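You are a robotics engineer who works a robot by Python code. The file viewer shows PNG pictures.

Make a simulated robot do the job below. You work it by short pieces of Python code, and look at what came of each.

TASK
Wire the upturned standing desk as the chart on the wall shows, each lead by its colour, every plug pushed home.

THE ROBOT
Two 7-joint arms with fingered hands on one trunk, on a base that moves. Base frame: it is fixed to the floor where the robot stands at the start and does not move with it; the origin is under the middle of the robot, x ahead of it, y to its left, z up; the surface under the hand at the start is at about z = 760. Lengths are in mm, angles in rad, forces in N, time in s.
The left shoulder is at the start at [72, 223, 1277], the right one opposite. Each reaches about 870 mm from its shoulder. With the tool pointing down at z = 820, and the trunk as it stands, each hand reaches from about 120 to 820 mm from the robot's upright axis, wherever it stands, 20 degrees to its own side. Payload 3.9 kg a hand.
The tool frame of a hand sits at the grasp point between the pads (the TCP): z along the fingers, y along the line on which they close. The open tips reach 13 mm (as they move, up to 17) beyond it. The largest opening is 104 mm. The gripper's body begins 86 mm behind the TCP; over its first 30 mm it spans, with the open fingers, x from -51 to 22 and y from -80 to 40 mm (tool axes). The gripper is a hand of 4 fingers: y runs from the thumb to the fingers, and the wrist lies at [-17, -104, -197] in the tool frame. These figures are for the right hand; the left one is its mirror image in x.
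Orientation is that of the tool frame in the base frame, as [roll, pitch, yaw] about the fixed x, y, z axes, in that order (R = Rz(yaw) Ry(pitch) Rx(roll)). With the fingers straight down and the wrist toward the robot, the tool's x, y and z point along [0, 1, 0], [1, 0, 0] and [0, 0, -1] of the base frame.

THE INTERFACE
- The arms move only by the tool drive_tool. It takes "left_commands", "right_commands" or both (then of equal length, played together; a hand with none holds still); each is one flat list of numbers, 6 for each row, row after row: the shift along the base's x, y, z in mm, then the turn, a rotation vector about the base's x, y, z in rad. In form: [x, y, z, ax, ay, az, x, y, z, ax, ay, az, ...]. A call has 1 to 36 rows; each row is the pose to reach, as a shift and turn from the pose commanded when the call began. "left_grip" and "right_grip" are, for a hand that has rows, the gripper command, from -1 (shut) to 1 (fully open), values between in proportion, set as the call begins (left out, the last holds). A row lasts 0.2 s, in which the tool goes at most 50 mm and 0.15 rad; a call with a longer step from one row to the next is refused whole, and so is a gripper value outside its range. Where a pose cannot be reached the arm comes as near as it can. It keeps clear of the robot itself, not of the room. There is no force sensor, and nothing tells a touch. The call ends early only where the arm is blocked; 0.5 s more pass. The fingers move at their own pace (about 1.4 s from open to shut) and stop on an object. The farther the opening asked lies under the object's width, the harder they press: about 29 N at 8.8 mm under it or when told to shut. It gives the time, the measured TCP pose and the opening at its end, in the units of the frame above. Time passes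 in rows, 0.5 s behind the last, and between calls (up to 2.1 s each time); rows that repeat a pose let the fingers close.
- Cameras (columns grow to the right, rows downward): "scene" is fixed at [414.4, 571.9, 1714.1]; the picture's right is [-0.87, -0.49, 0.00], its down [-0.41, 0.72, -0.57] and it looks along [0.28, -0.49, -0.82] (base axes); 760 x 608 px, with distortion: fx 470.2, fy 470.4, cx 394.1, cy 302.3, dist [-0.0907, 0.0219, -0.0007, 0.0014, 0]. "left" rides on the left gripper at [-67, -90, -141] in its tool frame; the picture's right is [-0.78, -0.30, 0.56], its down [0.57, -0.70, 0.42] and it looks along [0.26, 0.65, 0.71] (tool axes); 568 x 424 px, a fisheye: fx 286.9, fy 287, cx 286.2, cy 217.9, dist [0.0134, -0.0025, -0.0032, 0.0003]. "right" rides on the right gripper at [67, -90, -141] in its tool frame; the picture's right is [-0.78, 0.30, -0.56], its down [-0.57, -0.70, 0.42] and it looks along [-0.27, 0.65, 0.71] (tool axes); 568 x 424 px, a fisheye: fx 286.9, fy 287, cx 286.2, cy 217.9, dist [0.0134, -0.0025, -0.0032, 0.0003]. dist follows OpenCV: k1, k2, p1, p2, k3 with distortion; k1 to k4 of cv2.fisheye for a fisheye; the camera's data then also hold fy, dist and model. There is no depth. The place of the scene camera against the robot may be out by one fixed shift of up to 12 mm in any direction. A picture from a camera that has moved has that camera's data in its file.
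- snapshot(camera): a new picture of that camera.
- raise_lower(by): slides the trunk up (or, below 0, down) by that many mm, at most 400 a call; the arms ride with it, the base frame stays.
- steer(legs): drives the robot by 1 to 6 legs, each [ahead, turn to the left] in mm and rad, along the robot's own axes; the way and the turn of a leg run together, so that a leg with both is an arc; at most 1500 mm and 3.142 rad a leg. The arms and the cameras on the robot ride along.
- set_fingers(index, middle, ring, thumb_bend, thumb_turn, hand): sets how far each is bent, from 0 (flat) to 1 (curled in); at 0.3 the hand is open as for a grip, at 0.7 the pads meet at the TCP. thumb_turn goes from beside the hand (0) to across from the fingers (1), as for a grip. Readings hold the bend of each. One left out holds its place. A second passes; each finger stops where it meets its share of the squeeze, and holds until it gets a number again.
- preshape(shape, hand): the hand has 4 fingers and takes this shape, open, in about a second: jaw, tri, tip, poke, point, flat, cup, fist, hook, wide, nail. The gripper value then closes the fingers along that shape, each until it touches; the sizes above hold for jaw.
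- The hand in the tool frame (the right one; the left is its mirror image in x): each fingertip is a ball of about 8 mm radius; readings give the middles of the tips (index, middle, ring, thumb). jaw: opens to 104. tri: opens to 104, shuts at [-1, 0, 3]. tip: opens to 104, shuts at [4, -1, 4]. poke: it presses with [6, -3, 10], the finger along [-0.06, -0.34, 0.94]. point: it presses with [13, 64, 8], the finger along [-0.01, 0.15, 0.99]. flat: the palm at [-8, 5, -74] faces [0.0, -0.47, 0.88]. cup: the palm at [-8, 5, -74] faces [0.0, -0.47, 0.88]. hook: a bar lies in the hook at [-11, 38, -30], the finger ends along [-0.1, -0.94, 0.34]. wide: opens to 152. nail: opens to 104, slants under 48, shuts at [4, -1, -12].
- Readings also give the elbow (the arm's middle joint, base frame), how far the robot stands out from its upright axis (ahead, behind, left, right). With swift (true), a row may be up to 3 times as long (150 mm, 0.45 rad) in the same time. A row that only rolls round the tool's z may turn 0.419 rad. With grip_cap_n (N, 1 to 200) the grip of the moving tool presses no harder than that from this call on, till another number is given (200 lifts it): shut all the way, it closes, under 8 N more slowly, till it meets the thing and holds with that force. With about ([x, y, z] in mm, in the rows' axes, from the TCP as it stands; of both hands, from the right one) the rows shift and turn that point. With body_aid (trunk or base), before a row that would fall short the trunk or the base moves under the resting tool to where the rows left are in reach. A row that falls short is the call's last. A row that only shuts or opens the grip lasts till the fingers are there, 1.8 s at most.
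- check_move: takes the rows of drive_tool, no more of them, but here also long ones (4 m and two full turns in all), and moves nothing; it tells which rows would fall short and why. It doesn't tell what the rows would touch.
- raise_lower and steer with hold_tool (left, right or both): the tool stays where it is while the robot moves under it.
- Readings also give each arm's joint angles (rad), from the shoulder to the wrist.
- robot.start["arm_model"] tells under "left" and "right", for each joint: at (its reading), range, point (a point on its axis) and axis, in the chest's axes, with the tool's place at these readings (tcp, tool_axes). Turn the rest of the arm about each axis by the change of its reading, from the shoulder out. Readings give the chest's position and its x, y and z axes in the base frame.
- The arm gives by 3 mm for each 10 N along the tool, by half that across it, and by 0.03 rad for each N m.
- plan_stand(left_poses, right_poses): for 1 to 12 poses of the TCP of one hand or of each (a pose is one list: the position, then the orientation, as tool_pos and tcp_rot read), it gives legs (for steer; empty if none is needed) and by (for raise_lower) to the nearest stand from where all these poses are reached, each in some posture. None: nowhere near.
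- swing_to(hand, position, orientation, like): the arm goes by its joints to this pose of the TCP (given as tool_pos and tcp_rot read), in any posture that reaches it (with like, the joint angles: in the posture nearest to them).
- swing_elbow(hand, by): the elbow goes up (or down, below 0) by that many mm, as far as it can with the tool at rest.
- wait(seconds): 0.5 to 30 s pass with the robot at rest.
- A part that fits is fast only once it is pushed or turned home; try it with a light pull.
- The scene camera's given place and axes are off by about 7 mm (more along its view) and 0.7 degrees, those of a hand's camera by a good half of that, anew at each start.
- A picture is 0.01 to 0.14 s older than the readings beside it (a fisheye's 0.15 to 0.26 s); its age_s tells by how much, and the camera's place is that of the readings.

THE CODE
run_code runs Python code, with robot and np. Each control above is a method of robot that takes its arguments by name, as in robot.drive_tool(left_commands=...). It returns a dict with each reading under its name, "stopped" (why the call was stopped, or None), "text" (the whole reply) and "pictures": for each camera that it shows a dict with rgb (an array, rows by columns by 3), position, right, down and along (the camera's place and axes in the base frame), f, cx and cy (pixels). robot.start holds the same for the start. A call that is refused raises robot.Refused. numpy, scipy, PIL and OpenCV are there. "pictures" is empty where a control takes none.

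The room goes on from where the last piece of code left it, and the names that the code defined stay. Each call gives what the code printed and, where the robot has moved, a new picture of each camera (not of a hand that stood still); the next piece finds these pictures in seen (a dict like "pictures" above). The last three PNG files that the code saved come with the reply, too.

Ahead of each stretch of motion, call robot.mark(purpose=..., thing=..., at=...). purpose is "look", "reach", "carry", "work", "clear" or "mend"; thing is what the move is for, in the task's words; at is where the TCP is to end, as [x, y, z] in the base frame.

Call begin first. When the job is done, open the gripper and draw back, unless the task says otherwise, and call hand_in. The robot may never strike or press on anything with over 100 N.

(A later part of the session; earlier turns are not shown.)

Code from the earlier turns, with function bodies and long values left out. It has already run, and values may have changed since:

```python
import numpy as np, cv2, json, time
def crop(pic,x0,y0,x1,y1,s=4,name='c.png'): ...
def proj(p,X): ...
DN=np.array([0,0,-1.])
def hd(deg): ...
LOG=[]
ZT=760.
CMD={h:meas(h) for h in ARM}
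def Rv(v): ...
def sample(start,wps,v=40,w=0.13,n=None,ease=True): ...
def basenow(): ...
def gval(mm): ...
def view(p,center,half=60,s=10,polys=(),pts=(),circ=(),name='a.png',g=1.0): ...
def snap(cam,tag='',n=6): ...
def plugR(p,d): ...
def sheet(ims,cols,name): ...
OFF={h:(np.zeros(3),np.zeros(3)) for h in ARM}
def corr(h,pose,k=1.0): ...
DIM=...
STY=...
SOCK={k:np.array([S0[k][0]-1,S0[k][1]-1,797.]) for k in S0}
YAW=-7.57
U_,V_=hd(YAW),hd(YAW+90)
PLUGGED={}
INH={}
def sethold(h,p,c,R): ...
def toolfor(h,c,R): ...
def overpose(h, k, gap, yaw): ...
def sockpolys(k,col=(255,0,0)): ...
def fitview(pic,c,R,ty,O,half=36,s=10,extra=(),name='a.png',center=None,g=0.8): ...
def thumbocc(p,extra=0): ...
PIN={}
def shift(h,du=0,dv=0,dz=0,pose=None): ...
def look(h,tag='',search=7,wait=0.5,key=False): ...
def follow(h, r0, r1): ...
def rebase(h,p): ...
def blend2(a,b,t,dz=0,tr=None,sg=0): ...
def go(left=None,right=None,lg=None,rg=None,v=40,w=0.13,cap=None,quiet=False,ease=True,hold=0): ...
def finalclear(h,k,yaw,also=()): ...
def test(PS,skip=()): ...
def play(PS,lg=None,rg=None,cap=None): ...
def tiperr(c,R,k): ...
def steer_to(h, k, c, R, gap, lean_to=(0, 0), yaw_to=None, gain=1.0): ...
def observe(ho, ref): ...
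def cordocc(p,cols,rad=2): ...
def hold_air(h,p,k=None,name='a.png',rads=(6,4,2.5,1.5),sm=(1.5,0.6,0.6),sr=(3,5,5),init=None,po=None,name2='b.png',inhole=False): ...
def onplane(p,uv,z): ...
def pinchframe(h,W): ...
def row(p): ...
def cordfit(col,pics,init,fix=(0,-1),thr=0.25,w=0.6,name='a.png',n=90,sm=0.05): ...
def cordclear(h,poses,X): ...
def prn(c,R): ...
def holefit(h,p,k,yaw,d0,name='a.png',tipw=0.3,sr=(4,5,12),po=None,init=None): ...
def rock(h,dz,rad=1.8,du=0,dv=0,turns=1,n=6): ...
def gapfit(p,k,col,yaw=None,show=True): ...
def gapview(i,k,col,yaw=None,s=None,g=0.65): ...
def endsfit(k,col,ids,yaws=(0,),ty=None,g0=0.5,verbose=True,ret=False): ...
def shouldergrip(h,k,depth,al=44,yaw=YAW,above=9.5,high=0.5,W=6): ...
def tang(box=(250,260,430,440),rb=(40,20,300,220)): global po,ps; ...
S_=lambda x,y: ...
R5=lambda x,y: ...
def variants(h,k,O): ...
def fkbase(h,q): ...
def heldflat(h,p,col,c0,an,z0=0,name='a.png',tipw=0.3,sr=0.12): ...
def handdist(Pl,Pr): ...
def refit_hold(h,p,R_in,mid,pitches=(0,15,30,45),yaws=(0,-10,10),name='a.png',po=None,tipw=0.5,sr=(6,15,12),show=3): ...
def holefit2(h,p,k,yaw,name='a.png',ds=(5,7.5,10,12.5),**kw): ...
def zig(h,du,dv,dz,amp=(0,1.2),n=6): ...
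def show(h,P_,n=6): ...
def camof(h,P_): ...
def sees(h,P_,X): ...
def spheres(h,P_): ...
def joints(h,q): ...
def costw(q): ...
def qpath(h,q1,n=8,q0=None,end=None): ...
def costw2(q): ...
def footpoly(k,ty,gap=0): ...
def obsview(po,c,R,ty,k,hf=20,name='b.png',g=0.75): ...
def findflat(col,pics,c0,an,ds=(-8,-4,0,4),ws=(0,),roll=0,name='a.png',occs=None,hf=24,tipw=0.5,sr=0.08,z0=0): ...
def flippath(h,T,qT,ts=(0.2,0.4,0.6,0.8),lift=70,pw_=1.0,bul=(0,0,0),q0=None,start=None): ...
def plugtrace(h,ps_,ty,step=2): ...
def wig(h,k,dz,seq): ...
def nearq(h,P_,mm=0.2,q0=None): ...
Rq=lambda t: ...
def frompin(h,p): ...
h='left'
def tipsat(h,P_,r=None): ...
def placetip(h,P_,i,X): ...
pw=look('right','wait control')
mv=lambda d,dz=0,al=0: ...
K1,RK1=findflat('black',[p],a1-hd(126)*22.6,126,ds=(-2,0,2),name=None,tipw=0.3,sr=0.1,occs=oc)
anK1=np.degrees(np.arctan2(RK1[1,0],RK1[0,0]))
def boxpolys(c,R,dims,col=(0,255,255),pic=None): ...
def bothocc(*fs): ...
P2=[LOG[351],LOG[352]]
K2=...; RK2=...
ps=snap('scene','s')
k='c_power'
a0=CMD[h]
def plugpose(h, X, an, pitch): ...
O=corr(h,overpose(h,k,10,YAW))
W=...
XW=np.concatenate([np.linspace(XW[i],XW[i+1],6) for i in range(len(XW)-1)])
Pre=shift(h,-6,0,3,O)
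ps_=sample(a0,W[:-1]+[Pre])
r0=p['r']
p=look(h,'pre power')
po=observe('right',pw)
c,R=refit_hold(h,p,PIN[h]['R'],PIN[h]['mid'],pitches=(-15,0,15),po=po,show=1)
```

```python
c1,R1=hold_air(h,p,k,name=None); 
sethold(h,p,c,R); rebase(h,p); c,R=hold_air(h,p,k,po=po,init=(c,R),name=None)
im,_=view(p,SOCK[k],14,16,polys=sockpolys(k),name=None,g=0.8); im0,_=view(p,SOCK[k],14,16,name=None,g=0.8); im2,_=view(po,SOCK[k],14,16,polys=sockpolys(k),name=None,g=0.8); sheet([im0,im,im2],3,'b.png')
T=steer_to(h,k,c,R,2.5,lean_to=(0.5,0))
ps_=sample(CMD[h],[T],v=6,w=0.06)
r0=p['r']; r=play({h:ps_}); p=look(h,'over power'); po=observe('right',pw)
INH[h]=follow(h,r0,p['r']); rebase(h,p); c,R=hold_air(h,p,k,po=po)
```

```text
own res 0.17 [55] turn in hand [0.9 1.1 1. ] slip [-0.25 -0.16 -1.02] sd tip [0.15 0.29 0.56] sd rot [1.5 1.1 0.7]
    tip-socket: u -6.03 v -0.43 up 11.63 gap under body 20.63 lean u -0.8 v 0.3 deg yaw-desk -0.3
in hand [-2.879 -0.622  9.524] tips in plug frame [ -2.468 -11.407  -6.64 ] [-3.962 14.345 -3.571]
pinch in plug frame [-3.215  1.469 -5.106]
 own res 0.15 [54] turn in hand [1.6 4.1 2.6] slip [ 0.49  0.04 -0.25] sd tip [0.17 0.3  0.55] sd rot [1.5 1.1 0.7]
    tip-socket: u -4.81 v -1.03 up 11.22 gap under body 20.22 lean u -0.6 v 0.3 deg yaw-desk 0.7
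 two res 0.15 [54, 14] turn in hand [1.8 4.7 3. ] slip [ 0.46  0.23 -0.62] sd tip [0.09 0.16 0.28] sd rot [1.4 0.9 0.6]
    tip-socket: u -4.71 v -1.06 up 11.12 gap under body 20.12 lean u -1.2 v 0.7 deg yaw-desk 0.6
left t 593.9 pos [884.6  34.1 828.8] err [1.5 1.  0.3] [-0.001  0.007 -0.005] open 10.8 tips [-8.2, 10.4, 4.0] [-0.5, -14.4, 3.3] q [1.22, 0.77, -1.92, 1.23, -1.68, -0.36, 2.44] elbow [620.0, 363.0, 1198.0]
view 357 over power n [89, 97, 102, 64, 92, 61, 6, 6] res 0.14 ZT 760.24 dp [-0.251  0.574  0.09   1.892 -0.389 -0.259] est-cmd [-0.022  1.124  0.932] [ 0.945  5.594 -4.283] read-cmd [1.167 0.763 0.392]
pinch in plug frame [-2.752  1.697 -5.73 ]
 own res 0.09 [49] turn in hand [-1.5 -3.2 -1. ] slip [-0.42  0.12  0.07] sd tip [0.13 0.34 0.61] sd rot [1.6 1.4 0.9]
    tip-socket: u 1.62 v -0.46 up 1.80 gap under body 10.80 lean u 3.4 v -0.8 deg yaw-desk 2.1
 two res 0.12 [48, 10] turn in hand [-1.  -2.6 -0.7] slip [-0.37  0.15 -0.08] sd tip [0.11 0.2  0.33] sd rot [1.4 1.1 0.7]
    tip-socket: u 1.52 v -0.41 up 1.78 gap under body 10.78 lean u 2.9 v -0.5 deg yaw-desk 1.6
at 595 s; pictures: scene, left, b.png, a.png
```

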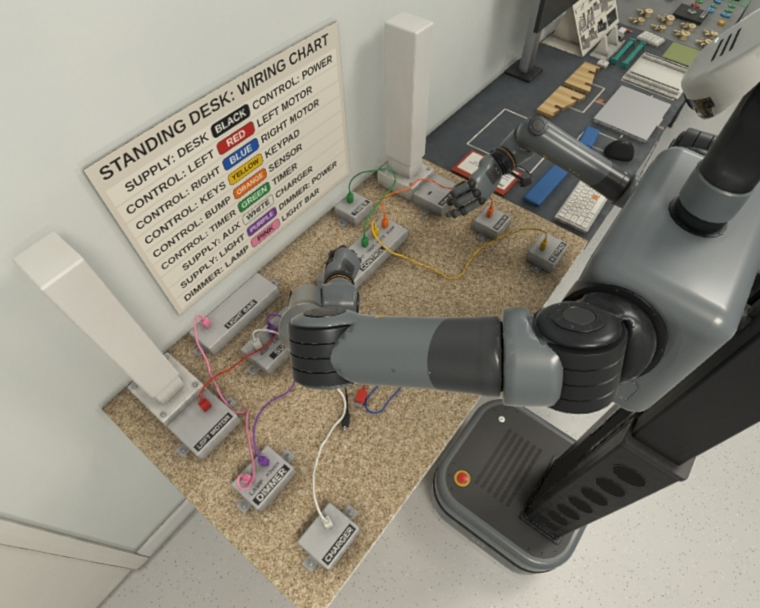

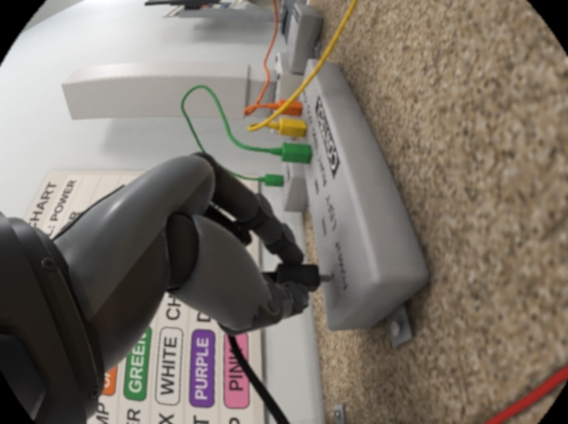

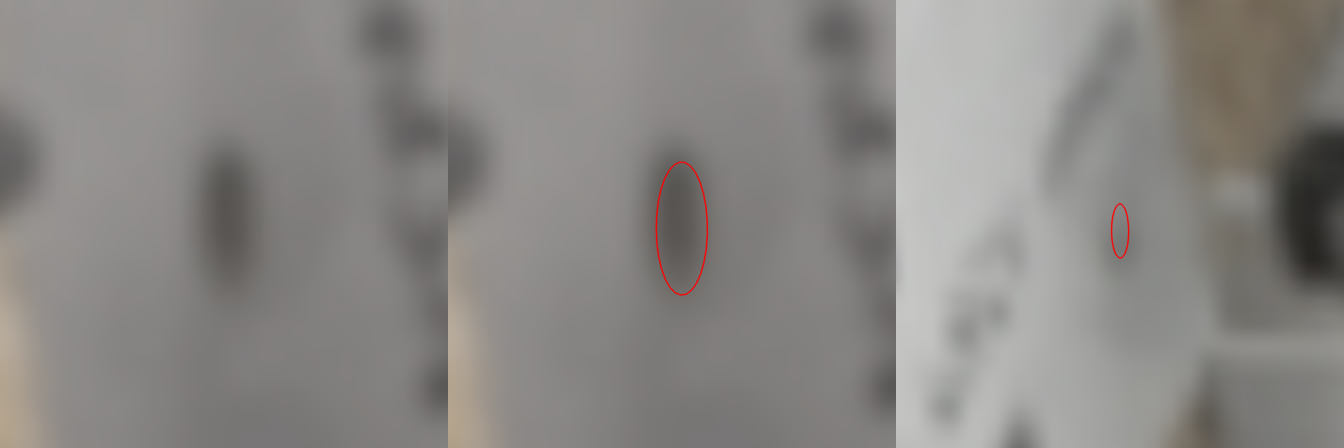

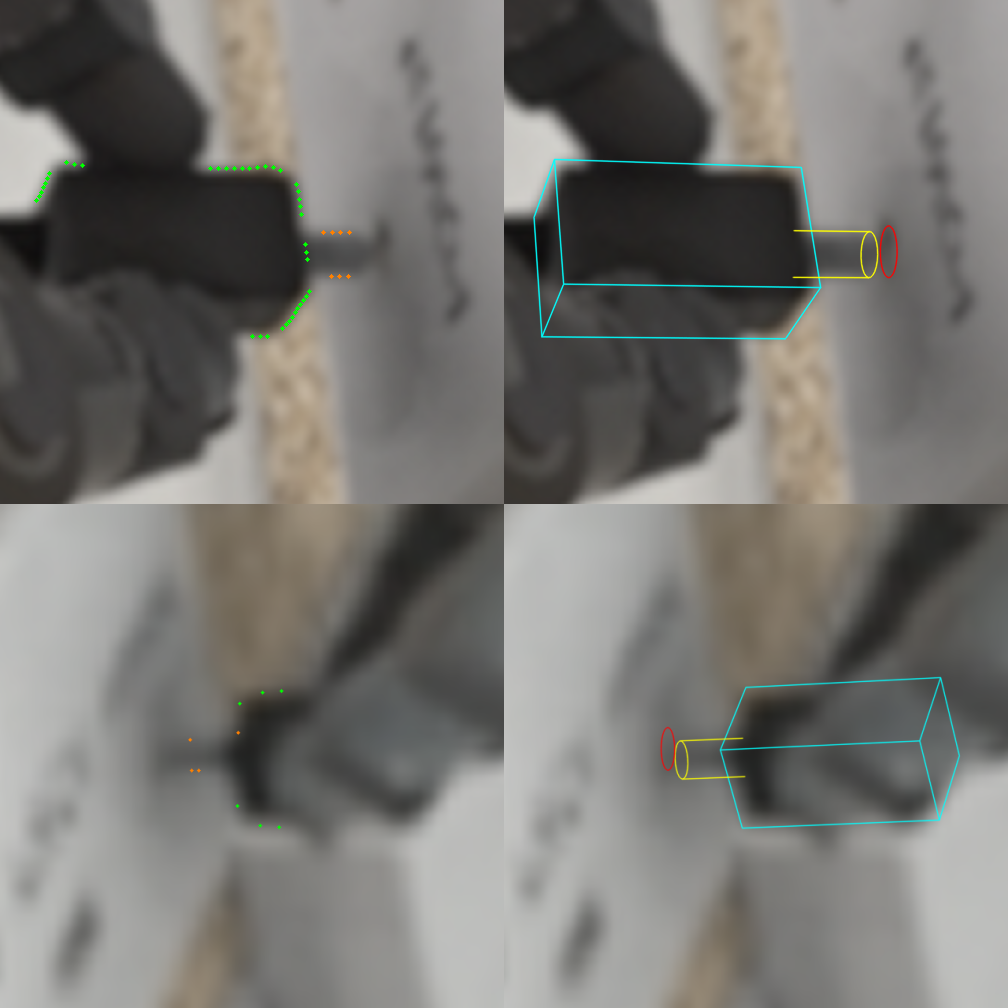

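```python
robot.mark(purpose='work',thing='black plug into CONTROL: POWER',at=(CMD[h][0]-[0,0,11]).tolist())
A=steer_to(h,k,c,R,0.8,lean_to=(1.2,0),gain=0.85); A=shift(h,0,-0.35,0,A); B=shift(h,0,0,-5.5,A)
r=play({h:[A,blend2(A,B,0.5),B]})
p=look(h,'K1 enter'); po=observe('right',pw)
c,R=holefit2(h,p,k,YAW,ds=(0,2,4,6),po=po)
```

```text
left t 595.4 pos [882.2  34.2 824.7] err [-0.5  1.3  2.5] [-0.007 -0.    -0.003] open 11.0 tips [-8.2, 9.5, 4.5] [0.1, -12.6, 2.5] q [1.23, 0.75, -1.94, 1.22, -1.7, -0.35, 2.49] elbow [620.0, 360.0, 1201.0]
view 359 K1 enter n [95, 95, 107, 68, 98, 61, 5, 4] res 0.13 ZT 760.24 dp [ 0.141  0.387 -0.366 -0.515  1.607 -1.354] est-cmd [-0.609  1.195  2.369] [-5.557  1.753 -4.133] read-cmd [-0.433  1.311  2.175]
  359 depth 1.47 off [ 0.4 -0.8] lean [5.2 2.8] yaw -2.0 defl(u,v,z) [-0.6  1.2  2.2] res 0.18 [42, 5] tips [[-1.5, -9.1, -5.4], [-2.5, 14.6, -4.2]]
at 600 s; pictures: scene, left, a.png
```

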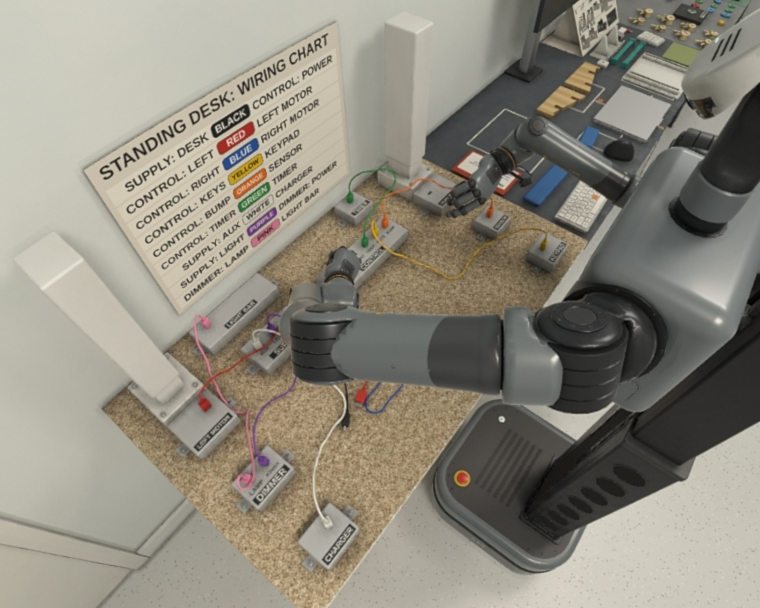

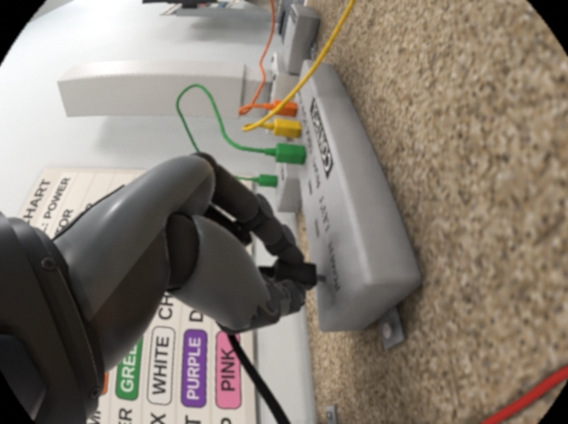

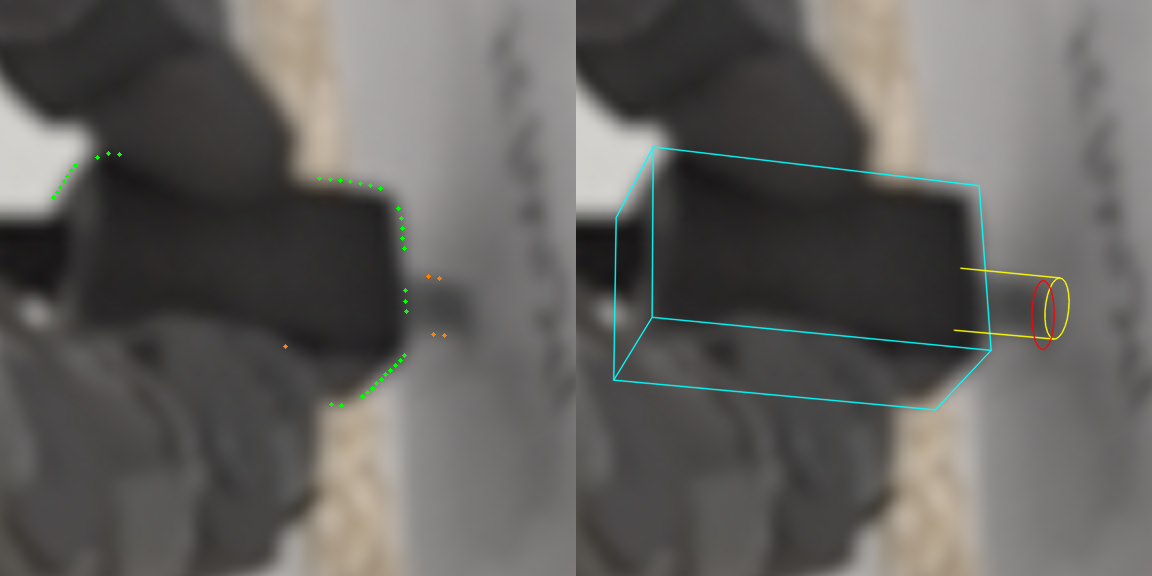

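```python
r=play({h:zig(h,2.2,2.0,2.0,amp=(0.3,0.3),n=4)})
p=look(h,'K1 push'); po=observe('right',pw)
c,R=holefit2(h,p,k,YAW,ds=(2,4,6,8),po=po)
```

```text
left t 601.7 pos [885.   34.7 823.4] err [-0.2  0.1  3.2] [-0.007  0.002 -0.004] open 10.2 tips [-8.1, 8.8, 3.9] [0.5, -11.9, 2.6] q [1.24, 0.74, -1.94, 1.21, -1.71, -0.36, 2.52] elbow [624.0, 359.0, 1203.0]
view 361 K1 push n [93, 97, 98, 66, 95, 63, 6, 4] res 0.13 ZT 760.25 dp [-0.419 -0.315  0.036  0.601 -0.108 -1.162] est-cmd [-1.409  0.171  2.987] [-7.765  1.875 -4.944] read-cmd [-0.277  0.218  3.175]
  361 depth 1.96 off [ 0.4 -0.7] lean [1.6 2.6] yaw -2.4 defl(u,v,z) [-0.3  0.2  3.2] res 0.14 [42, 5] tips [[-0.4, -7.7, -5.8], [-1.7, 14.6, -4.1]]
at 602 s; pictures: scene, a.png
```

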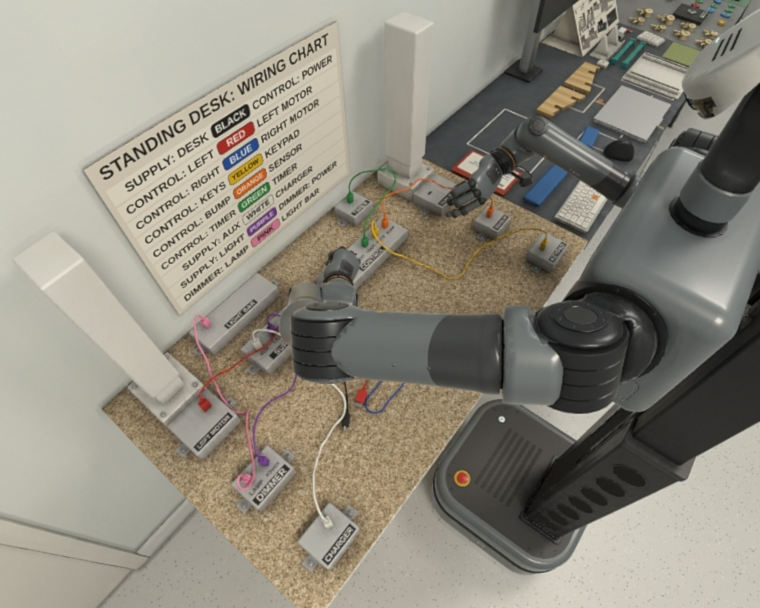

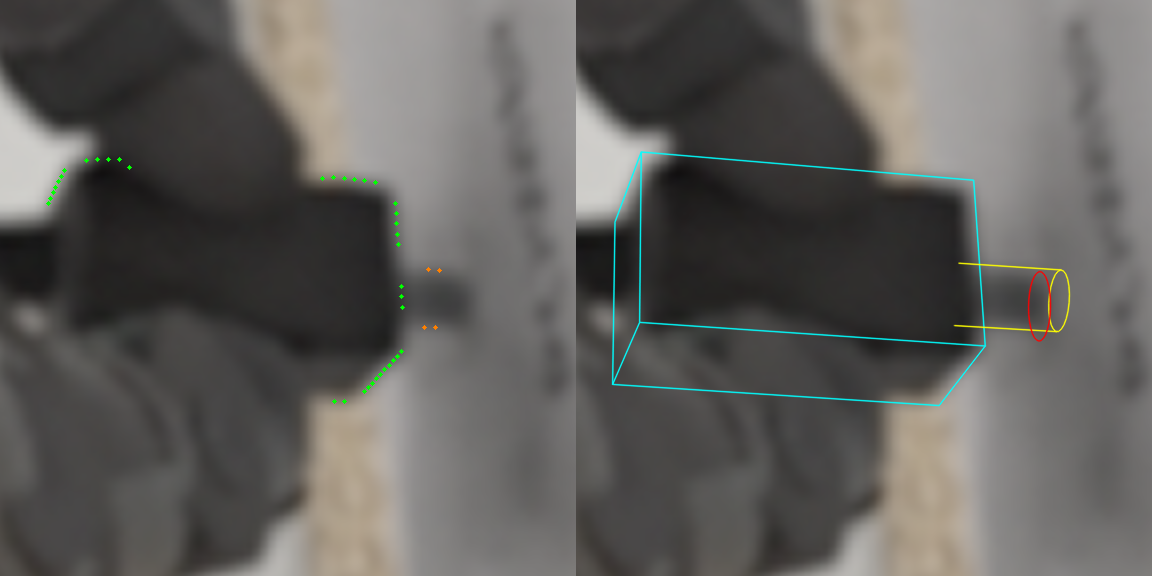

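```python
r=play({h:zig(h,0.7,2.4,2.5,amp=(0.5,0.3),n=5)})
p=look(h,'K1 push2'); po=observe('right',pw)
c,R=holefit2(h,p,k,YAW,ds=(2,4,6,8),po=po)
```

```text
left t 603.4 pos [884.6  36.1 822. ] err [-1.6 -0.8  4.3] [-0.011 -0.    -0.007] open 10.6 tips [-8.0, 9.9, 3.8] [0.5, -11.9, 2.6] q [1.24, 0.74, -1.95, 1.2, -1.72, -0.37, 2.53] elbow [621.0, 358.0, 1201.0]
view 363 K1 push2 n [96, 97, 98, 65, 94, 61, 5, 4] res 0.13 ZT 760.25 dp [ 0.005 -0.616  0.246  0.405  0.149 -0.964] est-cmd [-2.141 -1.372  4.671] [-11.066   0.474  -5.986] read-cmd [-1.687 -0.668  4.275]
  363 depth 2.39 off [ 0.6 -0.6] lean [1.5 2.5] yaw -3.2 defl(u,v,z) [-1.6 -0.9  4.3] res 0.22 [43, 5] tips [[-0.4, -8.3, -5.6], [-1.3, 15.1, -4.4]]
at 604 s; pictures: scene, a.png
```

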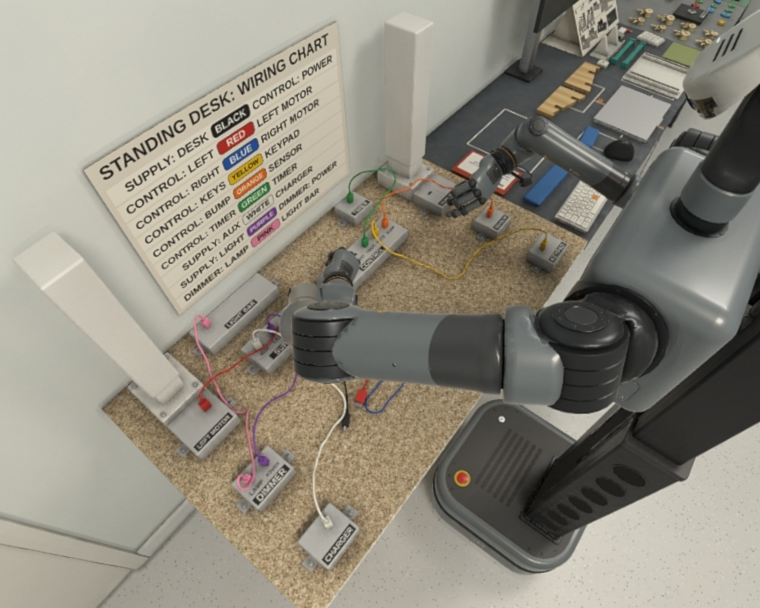

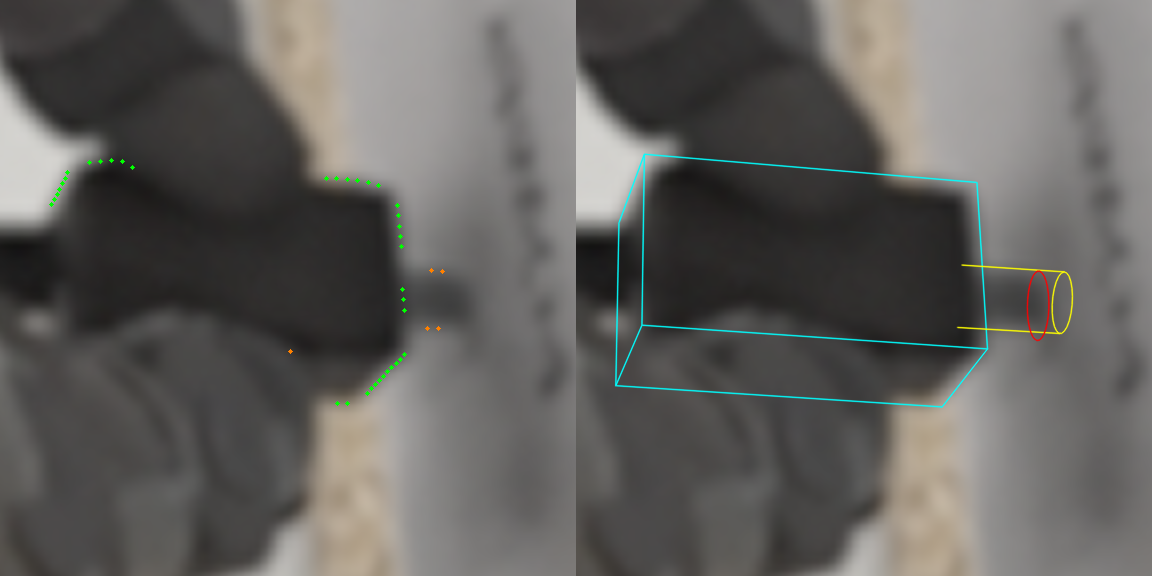

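```python
for q in LOG[:200]:
    if q['cam']=='left' and 'cmd' in q:
        t0=np.array(q['r']['left_tool_pos']); kk=min(SOCK,key=lambda s_:np.linalg.norm((SOCK[s_]-t0)[:2]))
        if STY[kk]=='barrel' and np.linalg.norm((SOCK[kk]-t0)[:2])<16 and t0[2]<835:
            d=t0-q['cmd'][0]; print(q['id'],kk,q['tag'],'z %.1f'%t0[2],'defl',np.round([d@U_,d@V_,d[2]],1),'open',q['r']['left_opening'])
obsview(po,c,R,'barrel',k,hf=16)
```

```text
22 d_lamp at d_lamp z 828.6 defl [-0.7 -0.3 -0.7] open 9.8
24 d_lamp in d_lamp z 824.5 defl [-0.2  0.3  0.9] open 8.3
27 d_lamp in d_lamp z 820.2 defl [-0.5 -2.   2.6] open 8.2
29 d_lamp in d_lamp z 816.2 defl [-1.  -0.4  4.5] open 8.2
31 d_lamp pull d_lamp z 818.2 defl [-0.1  0.4 -1. ] open 9.3
37 lightbar at lightbar z 827.3 defl [-0.6  0.4 -1.2] open 12.1
41 lightbar in lightbar z 821.4 defl [-1.  -2.7 -0.6] open 10.5
42 lightbar in lightbar z 820.2 defl [ 0.  -1.7  4.1] open 9.9
43 lightbar in lightbar z 815.2 defl [-0.8 -2.   5.6] open 10.0
44 lightbar in lightbar z 814.9 defl [-0.6 -1.9  7.8] open 9.9
45 lightbar pull lightbar z 817.4 defl [ 0.8 -1.1  0.2] open 9.7
101 s_aux over s_aux z 832.5 defl [-1.   1.5  0.3] open 6.4
102 s_aux at s_aux z 826.1 defl [1.1 0.8 0.2] open 6.5
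104 s_aux at s_aux z 825.3 defl [0.1 0.4 0.1] open 6.5
106 s_aux in s_aux z 818.9 defl [-1.3 -2.3  4.5] open 3.2
107 s_aux in s_aux z 809.3 defl [-2.5 -2.   5.4] open 2.9
108 s_aux in s_aux z 809.4 defl [-3.6 -1.6  8. ] open 2.9
110 s_aux pull s_aux z 812.4 defl [-1.8 -0.7 -0.7] open 0.8
116 charger over charger z 828.5 defl [-1.1  1.5 -0.9] open 3.7
117 charger at charger z 827.0 defl [-1.1  0.9  1.2] open 2.0
119 charger at charger z 824.4 defl [-1.5  0.6  0.6] open 2.0
120 charger in charger z 819.5 defl [-0.7 -0.7  2.8] open 1.2
121 charger in charger z 809.9 defl [-2.3 -2.   5.8] open 1.1
122 charger in charger z 809.5 defl [-2.9 -1.6  8. ] open 1.4
123 charger pull charger z 813.9 defl [-0.  -0.4  1.1] open 1.4
127 d_power over d_power z 833.2 defl [-0.6  0.1  0.7] open 6.2
129 d_power at d_power z 827.3 defl [-1.   0.3  1.9] open 6.2
132 d_power at d_power z 827.2 defl [-1.   0.5  1.8] open 5.4
134 d_power at d_power z 824.5 defl [ 0.2 -0.1  2.1] open 5.1
136 d_power in d_power z 819.0 defl [-0.7 -1.   4.1] open 5.1
138 d_power in d_power z 810.4 defl [ 0.  -3.8  7.4] open 4.1
140 d_power in d_power z 809.5 defl [-0.5 -2.9  8.7] open 4.0
141 d_power pull d_power z 811.4 defl [ 0.4  0.  -2.6] open 2.5
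at 604 s; pictures: b.png
```

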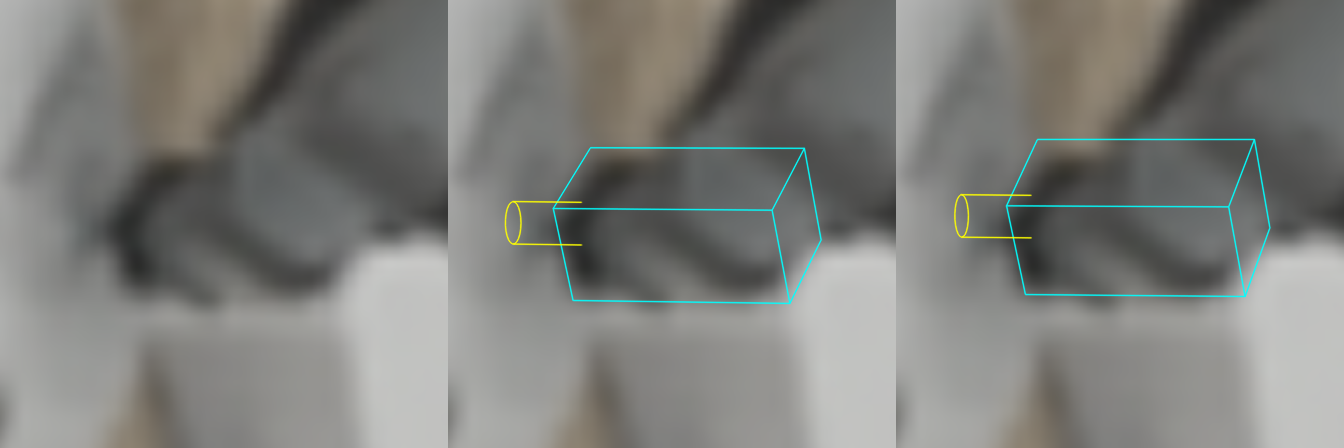

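```python
r=play({h:zig(h,0.2,2.2,6.0,amp=(0.4,0.2),n=5)})
p=look(h,'K1 push3'); po=observe('right',pw)
c,R=holefit2(h,p,k,YAW,ds=(2,4,6,8),po=po)
```

```text
BAD None
left t 605.2 pos [883.6  36.3 820.2] err [-3.1 -2.7  8.5] [-0.017 -0.003 -0.007] open 10.1 tips [-8.0, 9.9, 3.8] [0.5, -11.9, 2.6] q [1.23, 0.74, -1.95, 1.19, -1.73, -0.38, 2.54] elbow [622.0, 358.0, 1200.0]
view 365 K1 push3 n [95, 96, 97, 66, 96, 61, 5] res 0.12 ZT 760.25 dp [ 0.143 -0.476 -0.418  0.921 -0.249  0.031] est-cmd [-2.665 -2.308  8.068] [-15.58   -2.928  -6.896] read-cmd [-3.075 -2.723  8.375]
  365 depth 4.36 off [ 1.  -0.7] lean [ 2.6 -0.2] yaw -3.7 defl(u,v,z) [-2.7 -3.1  8.4] res 0.13 [40, 5] tips [[0.4, -8.1, -5.7], [-1.4, 15.2, -4.5]]
at 606 s; pictures: scene, a.png
```

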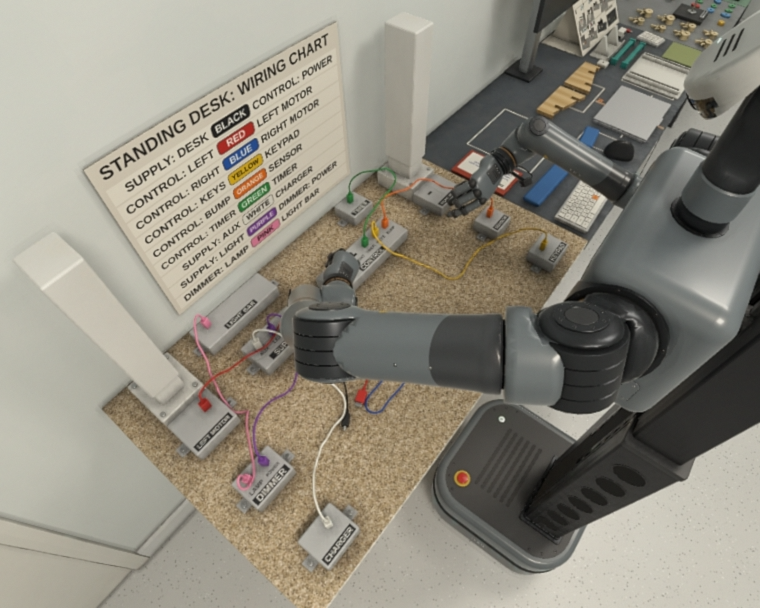

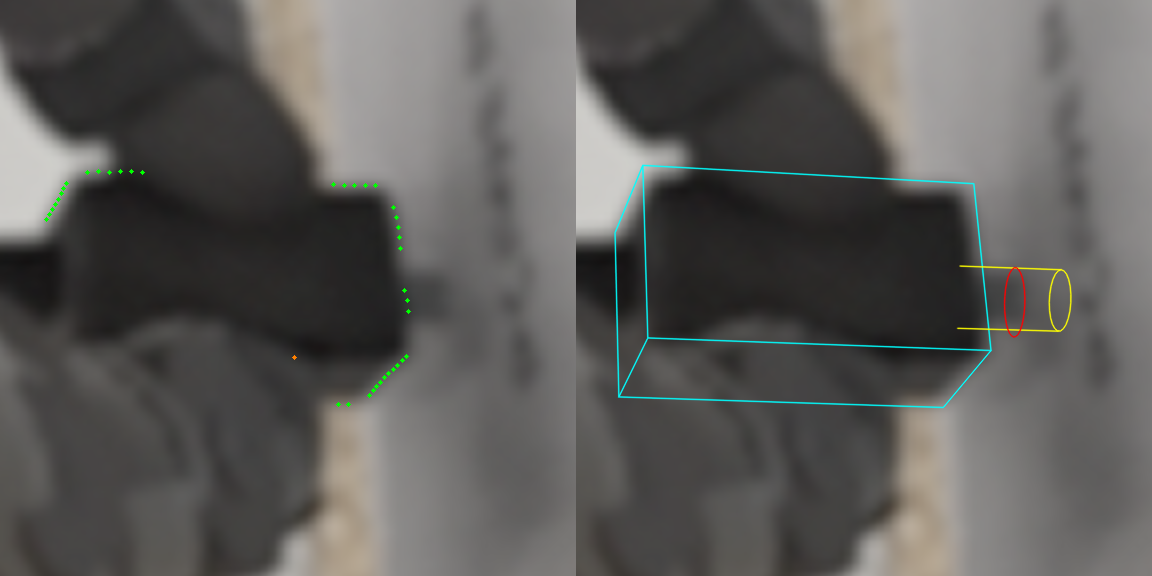

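```python
r=play({h:zig(h,2.6,0,0.5,amp=(0,0.7),n=6)})
p=look(h,'K1 push4'); po=observe('right',pw)
c,R=holefit2(h,p,k,YAW,ds=(4,6,8,9),po=po)
```

```text
BAD None
left t 607.2 pos [887.7  37.6 819.2] err [-1.6 -1.1  8. ] [-0.016 -0.002 -0.007] open 10.6 tips [-8.0, 9.9, 3.8] [-0.3, -12.4, 2.2] q [1.24, 0.73, -1.96, 1.18, -1.74, -0.38, 2.56] elbow [624.0, 356.0, 1199.0]
view 367 K1 push4 n [98, 96, 97, 64, 93, 62, 8] res 0.13 ZT 760.25 dp [-0.23  -0.326  0.137  0.022  0.643 -0.336] est-cmd [-2.876 -1.451  8.422] [-15.583  -1.541  -5.582] read-cmd [-1.552 -1.08   7.975]
  367 depth 4.78 off [ 0.7 -0.7] lean [-1.8 -2.3] yaw -2.1 defl(u,v,z) [-1.4 -1.3  8. ] res 0.14 [41, 5] tips [[0.9, -8.0, -5.1], [-1.6, 15.5, -4.4]]
at 608 s; pictures: scene, a.png
```

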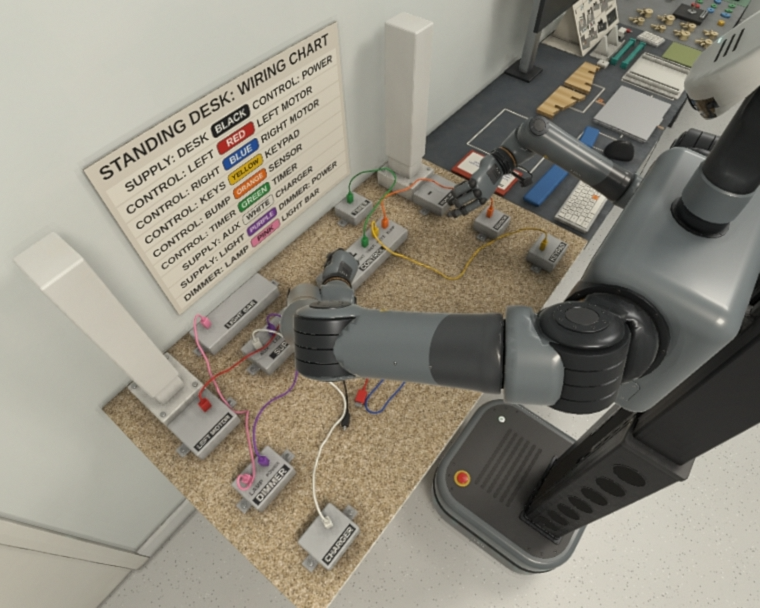

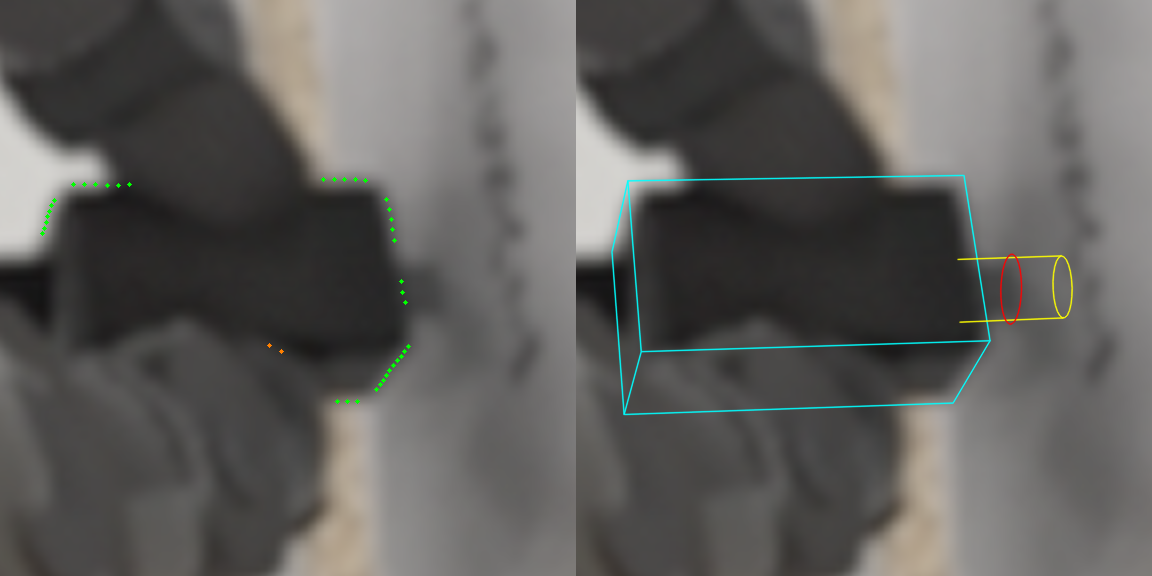

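```python
r=play({h:zig(h,-0.5,-0.6,3.5,amp=(0.6,0.5),n=6)},lg=-1,cap=20)
p=look(h,'K1 push5'); po=observe('right',pw)
c,R=holefit2(h,p,k,YAW,ds=(4,6,8,9),po=po)
```

```text
BAD None
left t 609.4 pos [887.7  36.7 815.6] err [-1.  -1.5  7.9] [-0.014 -0.003 -0.005] open 9.3 tips [-8.0, 9.9, 3.8] [0.3, -11.2, 2.0] q [1.23, 0.72, -1.96, 1.16, -1.74, -0.39, 2.56] elbow [623.0, 352.0, 1197.0]
view 369 K1 push5 n [95, 88, 94, 64, 90, 60, 5] res 0.12 ZT 760.26 dp [-0.22   0.034 -0.972 -0.392  1.231 -1.16 ] est-cmd [-2.599 -1.806  7.286] [-14.665  -1.78   -6.431] read-cmd [-0.978 -1.452  7.875]
  369 depth 8.79 off [ 0.6 -0.8] lean [-2.6 -0.1] yaw -2.8 defl(u,v,z) [-0.8 -1.6  7.9] res 0.24 [39, 5] tips [[1.3, -7.9, -5.4], [-1.1, 14.7, -4.5]]
at 610 s; pictures: scene, left, a.png
```

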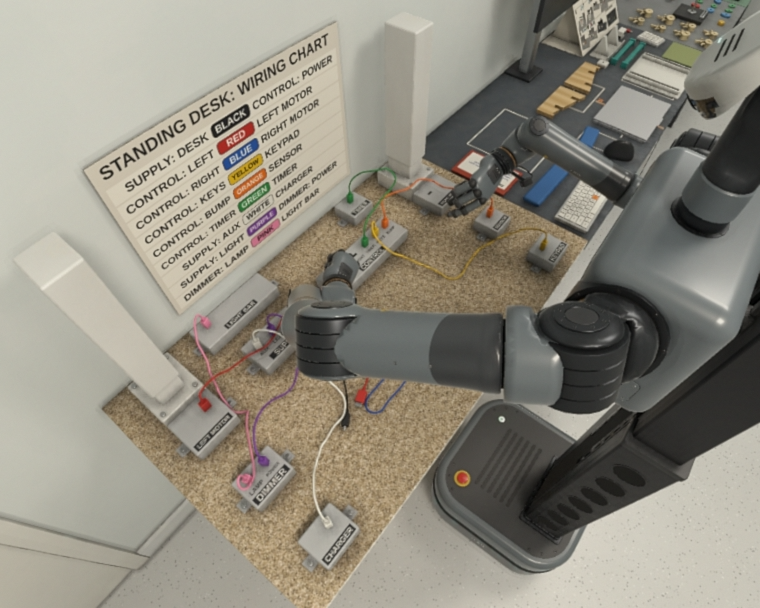

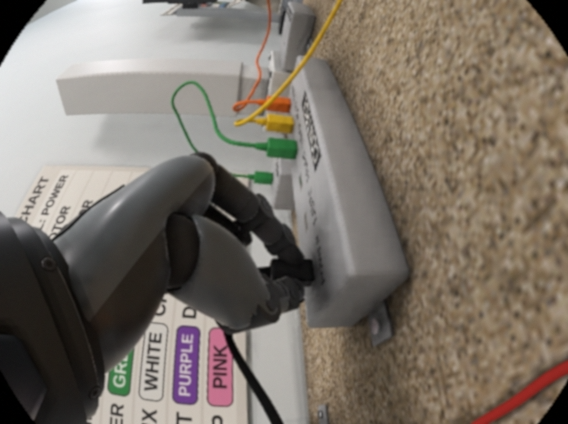

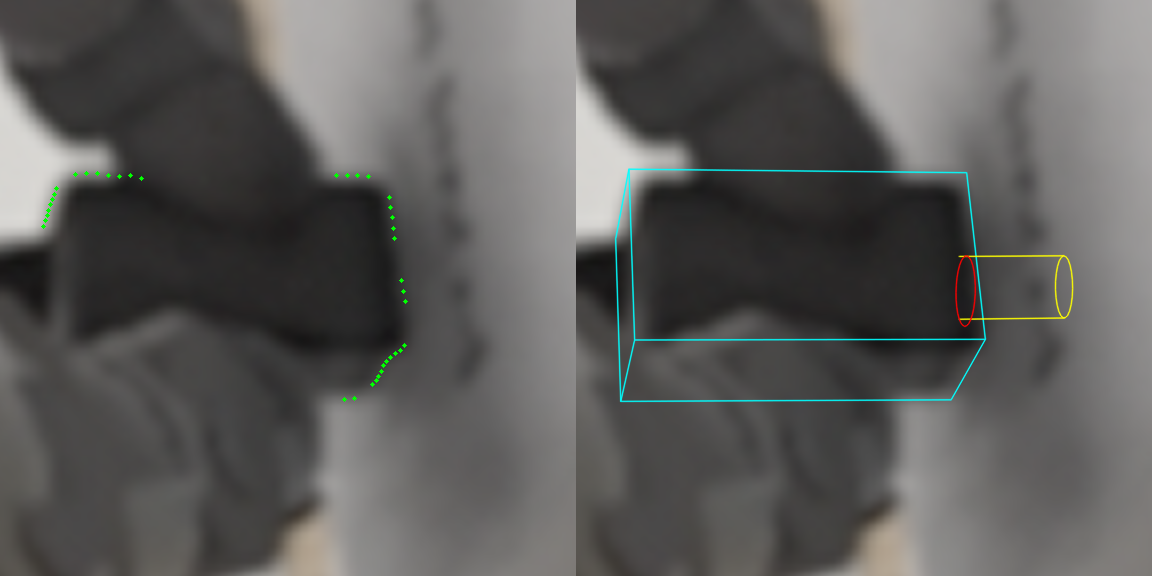

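```python
PLUGGED['c_power']='black'
A=shift(h,-0.3,0,-1.5); B=shift(h,-1.2,-2.2,7.0)
r=play({h:[A,A,blend2(A,B,0.6),B]})
C=shift(h,-24,-3,5,B); Dd=shift(h,-62,-14,22,B)
robot.mark(purpose='clear',thing='black plug in CONTROL: POWER',at=Dd[0].tolist())
r=go(left=[shift(h,-1,0,1.5)],lg=gval(25),hold=1,cap=16)
ps_=sample(CMD[h],[C,Dd],v=22)
if test({h:ps_},skip=('c_power',)):
    r=play({h:ps_}); p=look(h,'after power'); po=observe('right',pw); ps=snap('scene','s')
    c,R,inf=endsfit('c_power','black',[p['id'],po['id']],yaws=(0,-10,10),ret=True)
    crop(po,150,70,330,300,s=4,name='c.png')
```

```text
left t 611.0 pos [886.5  37.1 816.3] err [-0.7  1.   1.6] [-0.009  0.003 -0.007] open 8.8 tips [-8.0, 9.9, 3.8] [-0.4, -11.8, 2.1] q [1.23, 0.73, -1.96, 1.18, -1.73, -0.37, 2.54] elbow [624.0, 357.0, 1197.0]
left t 611.9 pos [886.2  38.  817.9] err [-0.   1.7  1.7] [-0.006  0.002 -0.003] open 17.4 tips [-7.5, 14.8, 3.8] [1.1, -14.9, 1.3] q [1.23, 0.74, -1.95, 1.19, -1.73, -0.36, 2.53] elbow [624.0, 357.0, 1201.0]
left
 clear: [('idxDIP', (20.2, 'control', 0)), ('thumbIP', (20.3, 'control', 0)), ('idxPIP', (35.8, 'control', 0)), ('thumbbase', (46.1, 'control', 0)), ('midPIP', (46.9, 'control', 0))]
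 ik: maxerr 0.0 0.000 minmargin 0.56 qend [ 0.953  0.904 -1.624  1.49  -1.407 -0.24   1.872] elbow [ 579.  418. 1161.]
  5 rows; every row is in reach
left t 613.4 pos [824.5  32.4 838.4] err [0.6 2.  1.7] [-0.004  0.001 -0.002] open 26.6 tips [-8.9, 19.1, 3.9] [-0.4, -20.3, 3.4] q [1.12, 0.89, -1.84, 1.5, -1.35, -0.35, 1.97] elbow [602.0, 404.0, 1193.0]
view 371 after power n [191, 126, 105, 125, 85, 126, 8] res 0.13 ZT 760.26 dp [-0.146  0.028 -0.443 -0.405  1.043 -1.474] est-cmd [0.292 1.473 1.395] [-3.406  2.765 -1.498] read-cmd [1.006 2.081 1.475]
c_power centre h 14.04 gap 0.24 yaw -5 lean [-1.3 -0. ] res 0.20
    view 371  bottom 0.23 (3) top -
    view 372  bottom 0.29 (2) top -
at 614 s; pictures: scene, left, c.png
```

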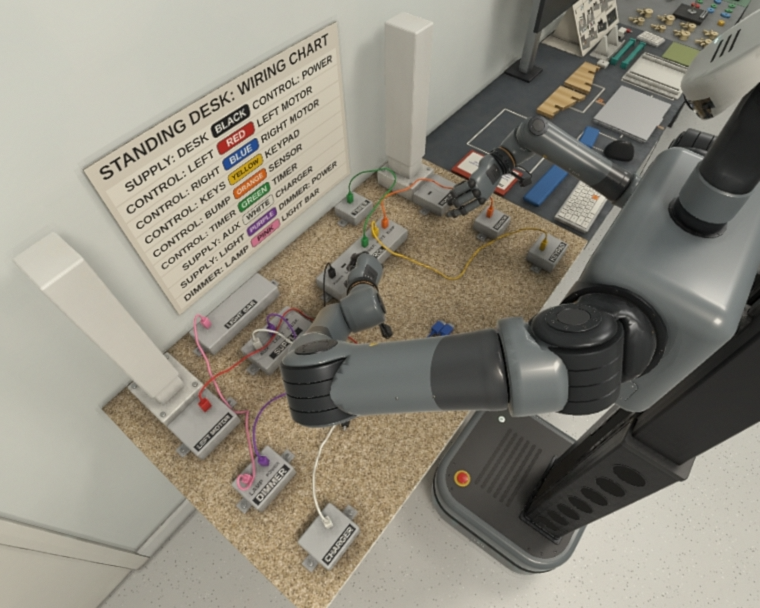

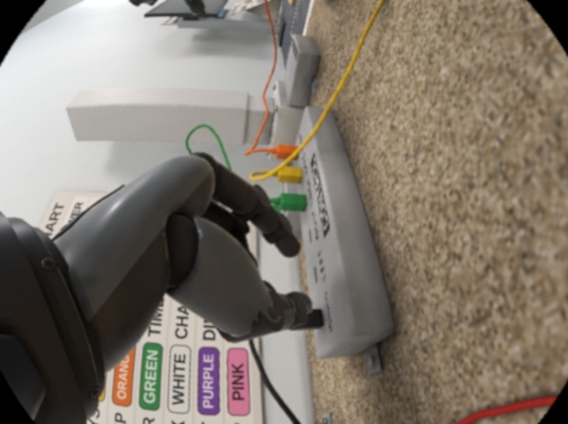

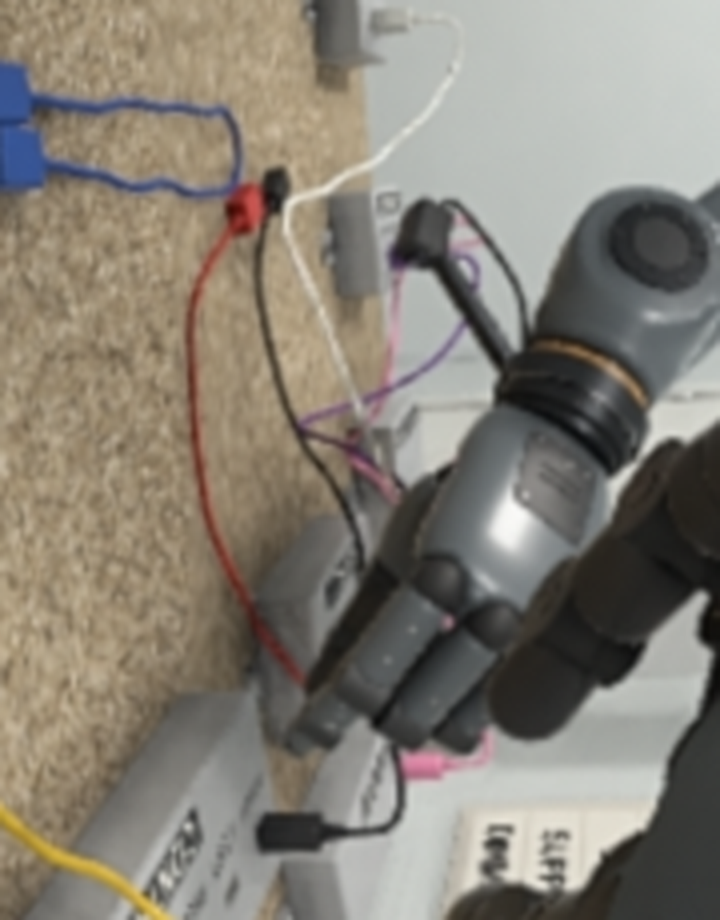

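```python
pA=LOG[356]
print('K2',onplane(po,(150+277/4-0.4,70+190/4-0.4),ZT+6.5),'was',K2, proj(po,K2),'red',onplane(po,(150+244/4-0.4,70+209/4-0.4),ZT+6.5))
XK=cordfit('black',[po,p,pA],np.array([[888,33,64],[888,33,105],[870,70,110],[830,125,70],[780,190,30],[720,255,6],[675,298,6]])+[0,0,ZT],name=None,sm=0.03)
XP=cordfit('purple',[LOG[354],LOG[356],LOG[284],LOG[334]],np.array([[915,233,64],[912,230,108],[885,224,105],[850,226,80],[825,258,40],[808,310,4],[820,380,25],[790,450,60]])+[0,0,ZT],fix=(0,),name='a.png',sm=0.03)
print([ (LOG[i]['id'],LOG[i]['cam']) for i in (354,356,284,334)])
view(po,K2,22,14,polys=boxpolys(K2,RK2,'barrel',pic=po),name='b.png');
```

```text
K2 [670.371 321.915 766.76 ] was [666.751 316.563 767.607] [218.391 115.928] red [668.794 256.014 766.76 ]
length 393
[[888.0, 33.0, 64.0], [877.0, 33.0, 85.0], [868.0, 53.0, 94.0], [858.0, 77.0, 94.0], [845.0, 93.0, 92.0], [830.0, 103.0, 90.0], [815.0, 109.0, 90.0], [799.0, 115.0, 91.0], [781.0, 126.0, 85.0], [758.0, 147.0, 65.0], [726.0, 191.0, 34.0], [682.0, 282.0, 8.0]]
length 392
[[915.0, 233.0, 64.0], [899.0, 204.0, 71.0], [890.0, 205.0, 66.0], [893.0, 208.0, 62.0], [902.0, 205.0, 61.0], [905.0, 201.0, 63.0], [892.0, 204.0, 64.0], [859.0, 225.0, 61.0], [815.0, 269.0, 54.0], [796.0, 327.0, 49.0], [815.0, 389.0, 44.0], [808.0, 445.0, 11.0]]
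[(354, 'scene'), (356, 'right'), (284, 'scene'), (334, 'scene')]
at 614 s; pictures: a.png, b.png
```

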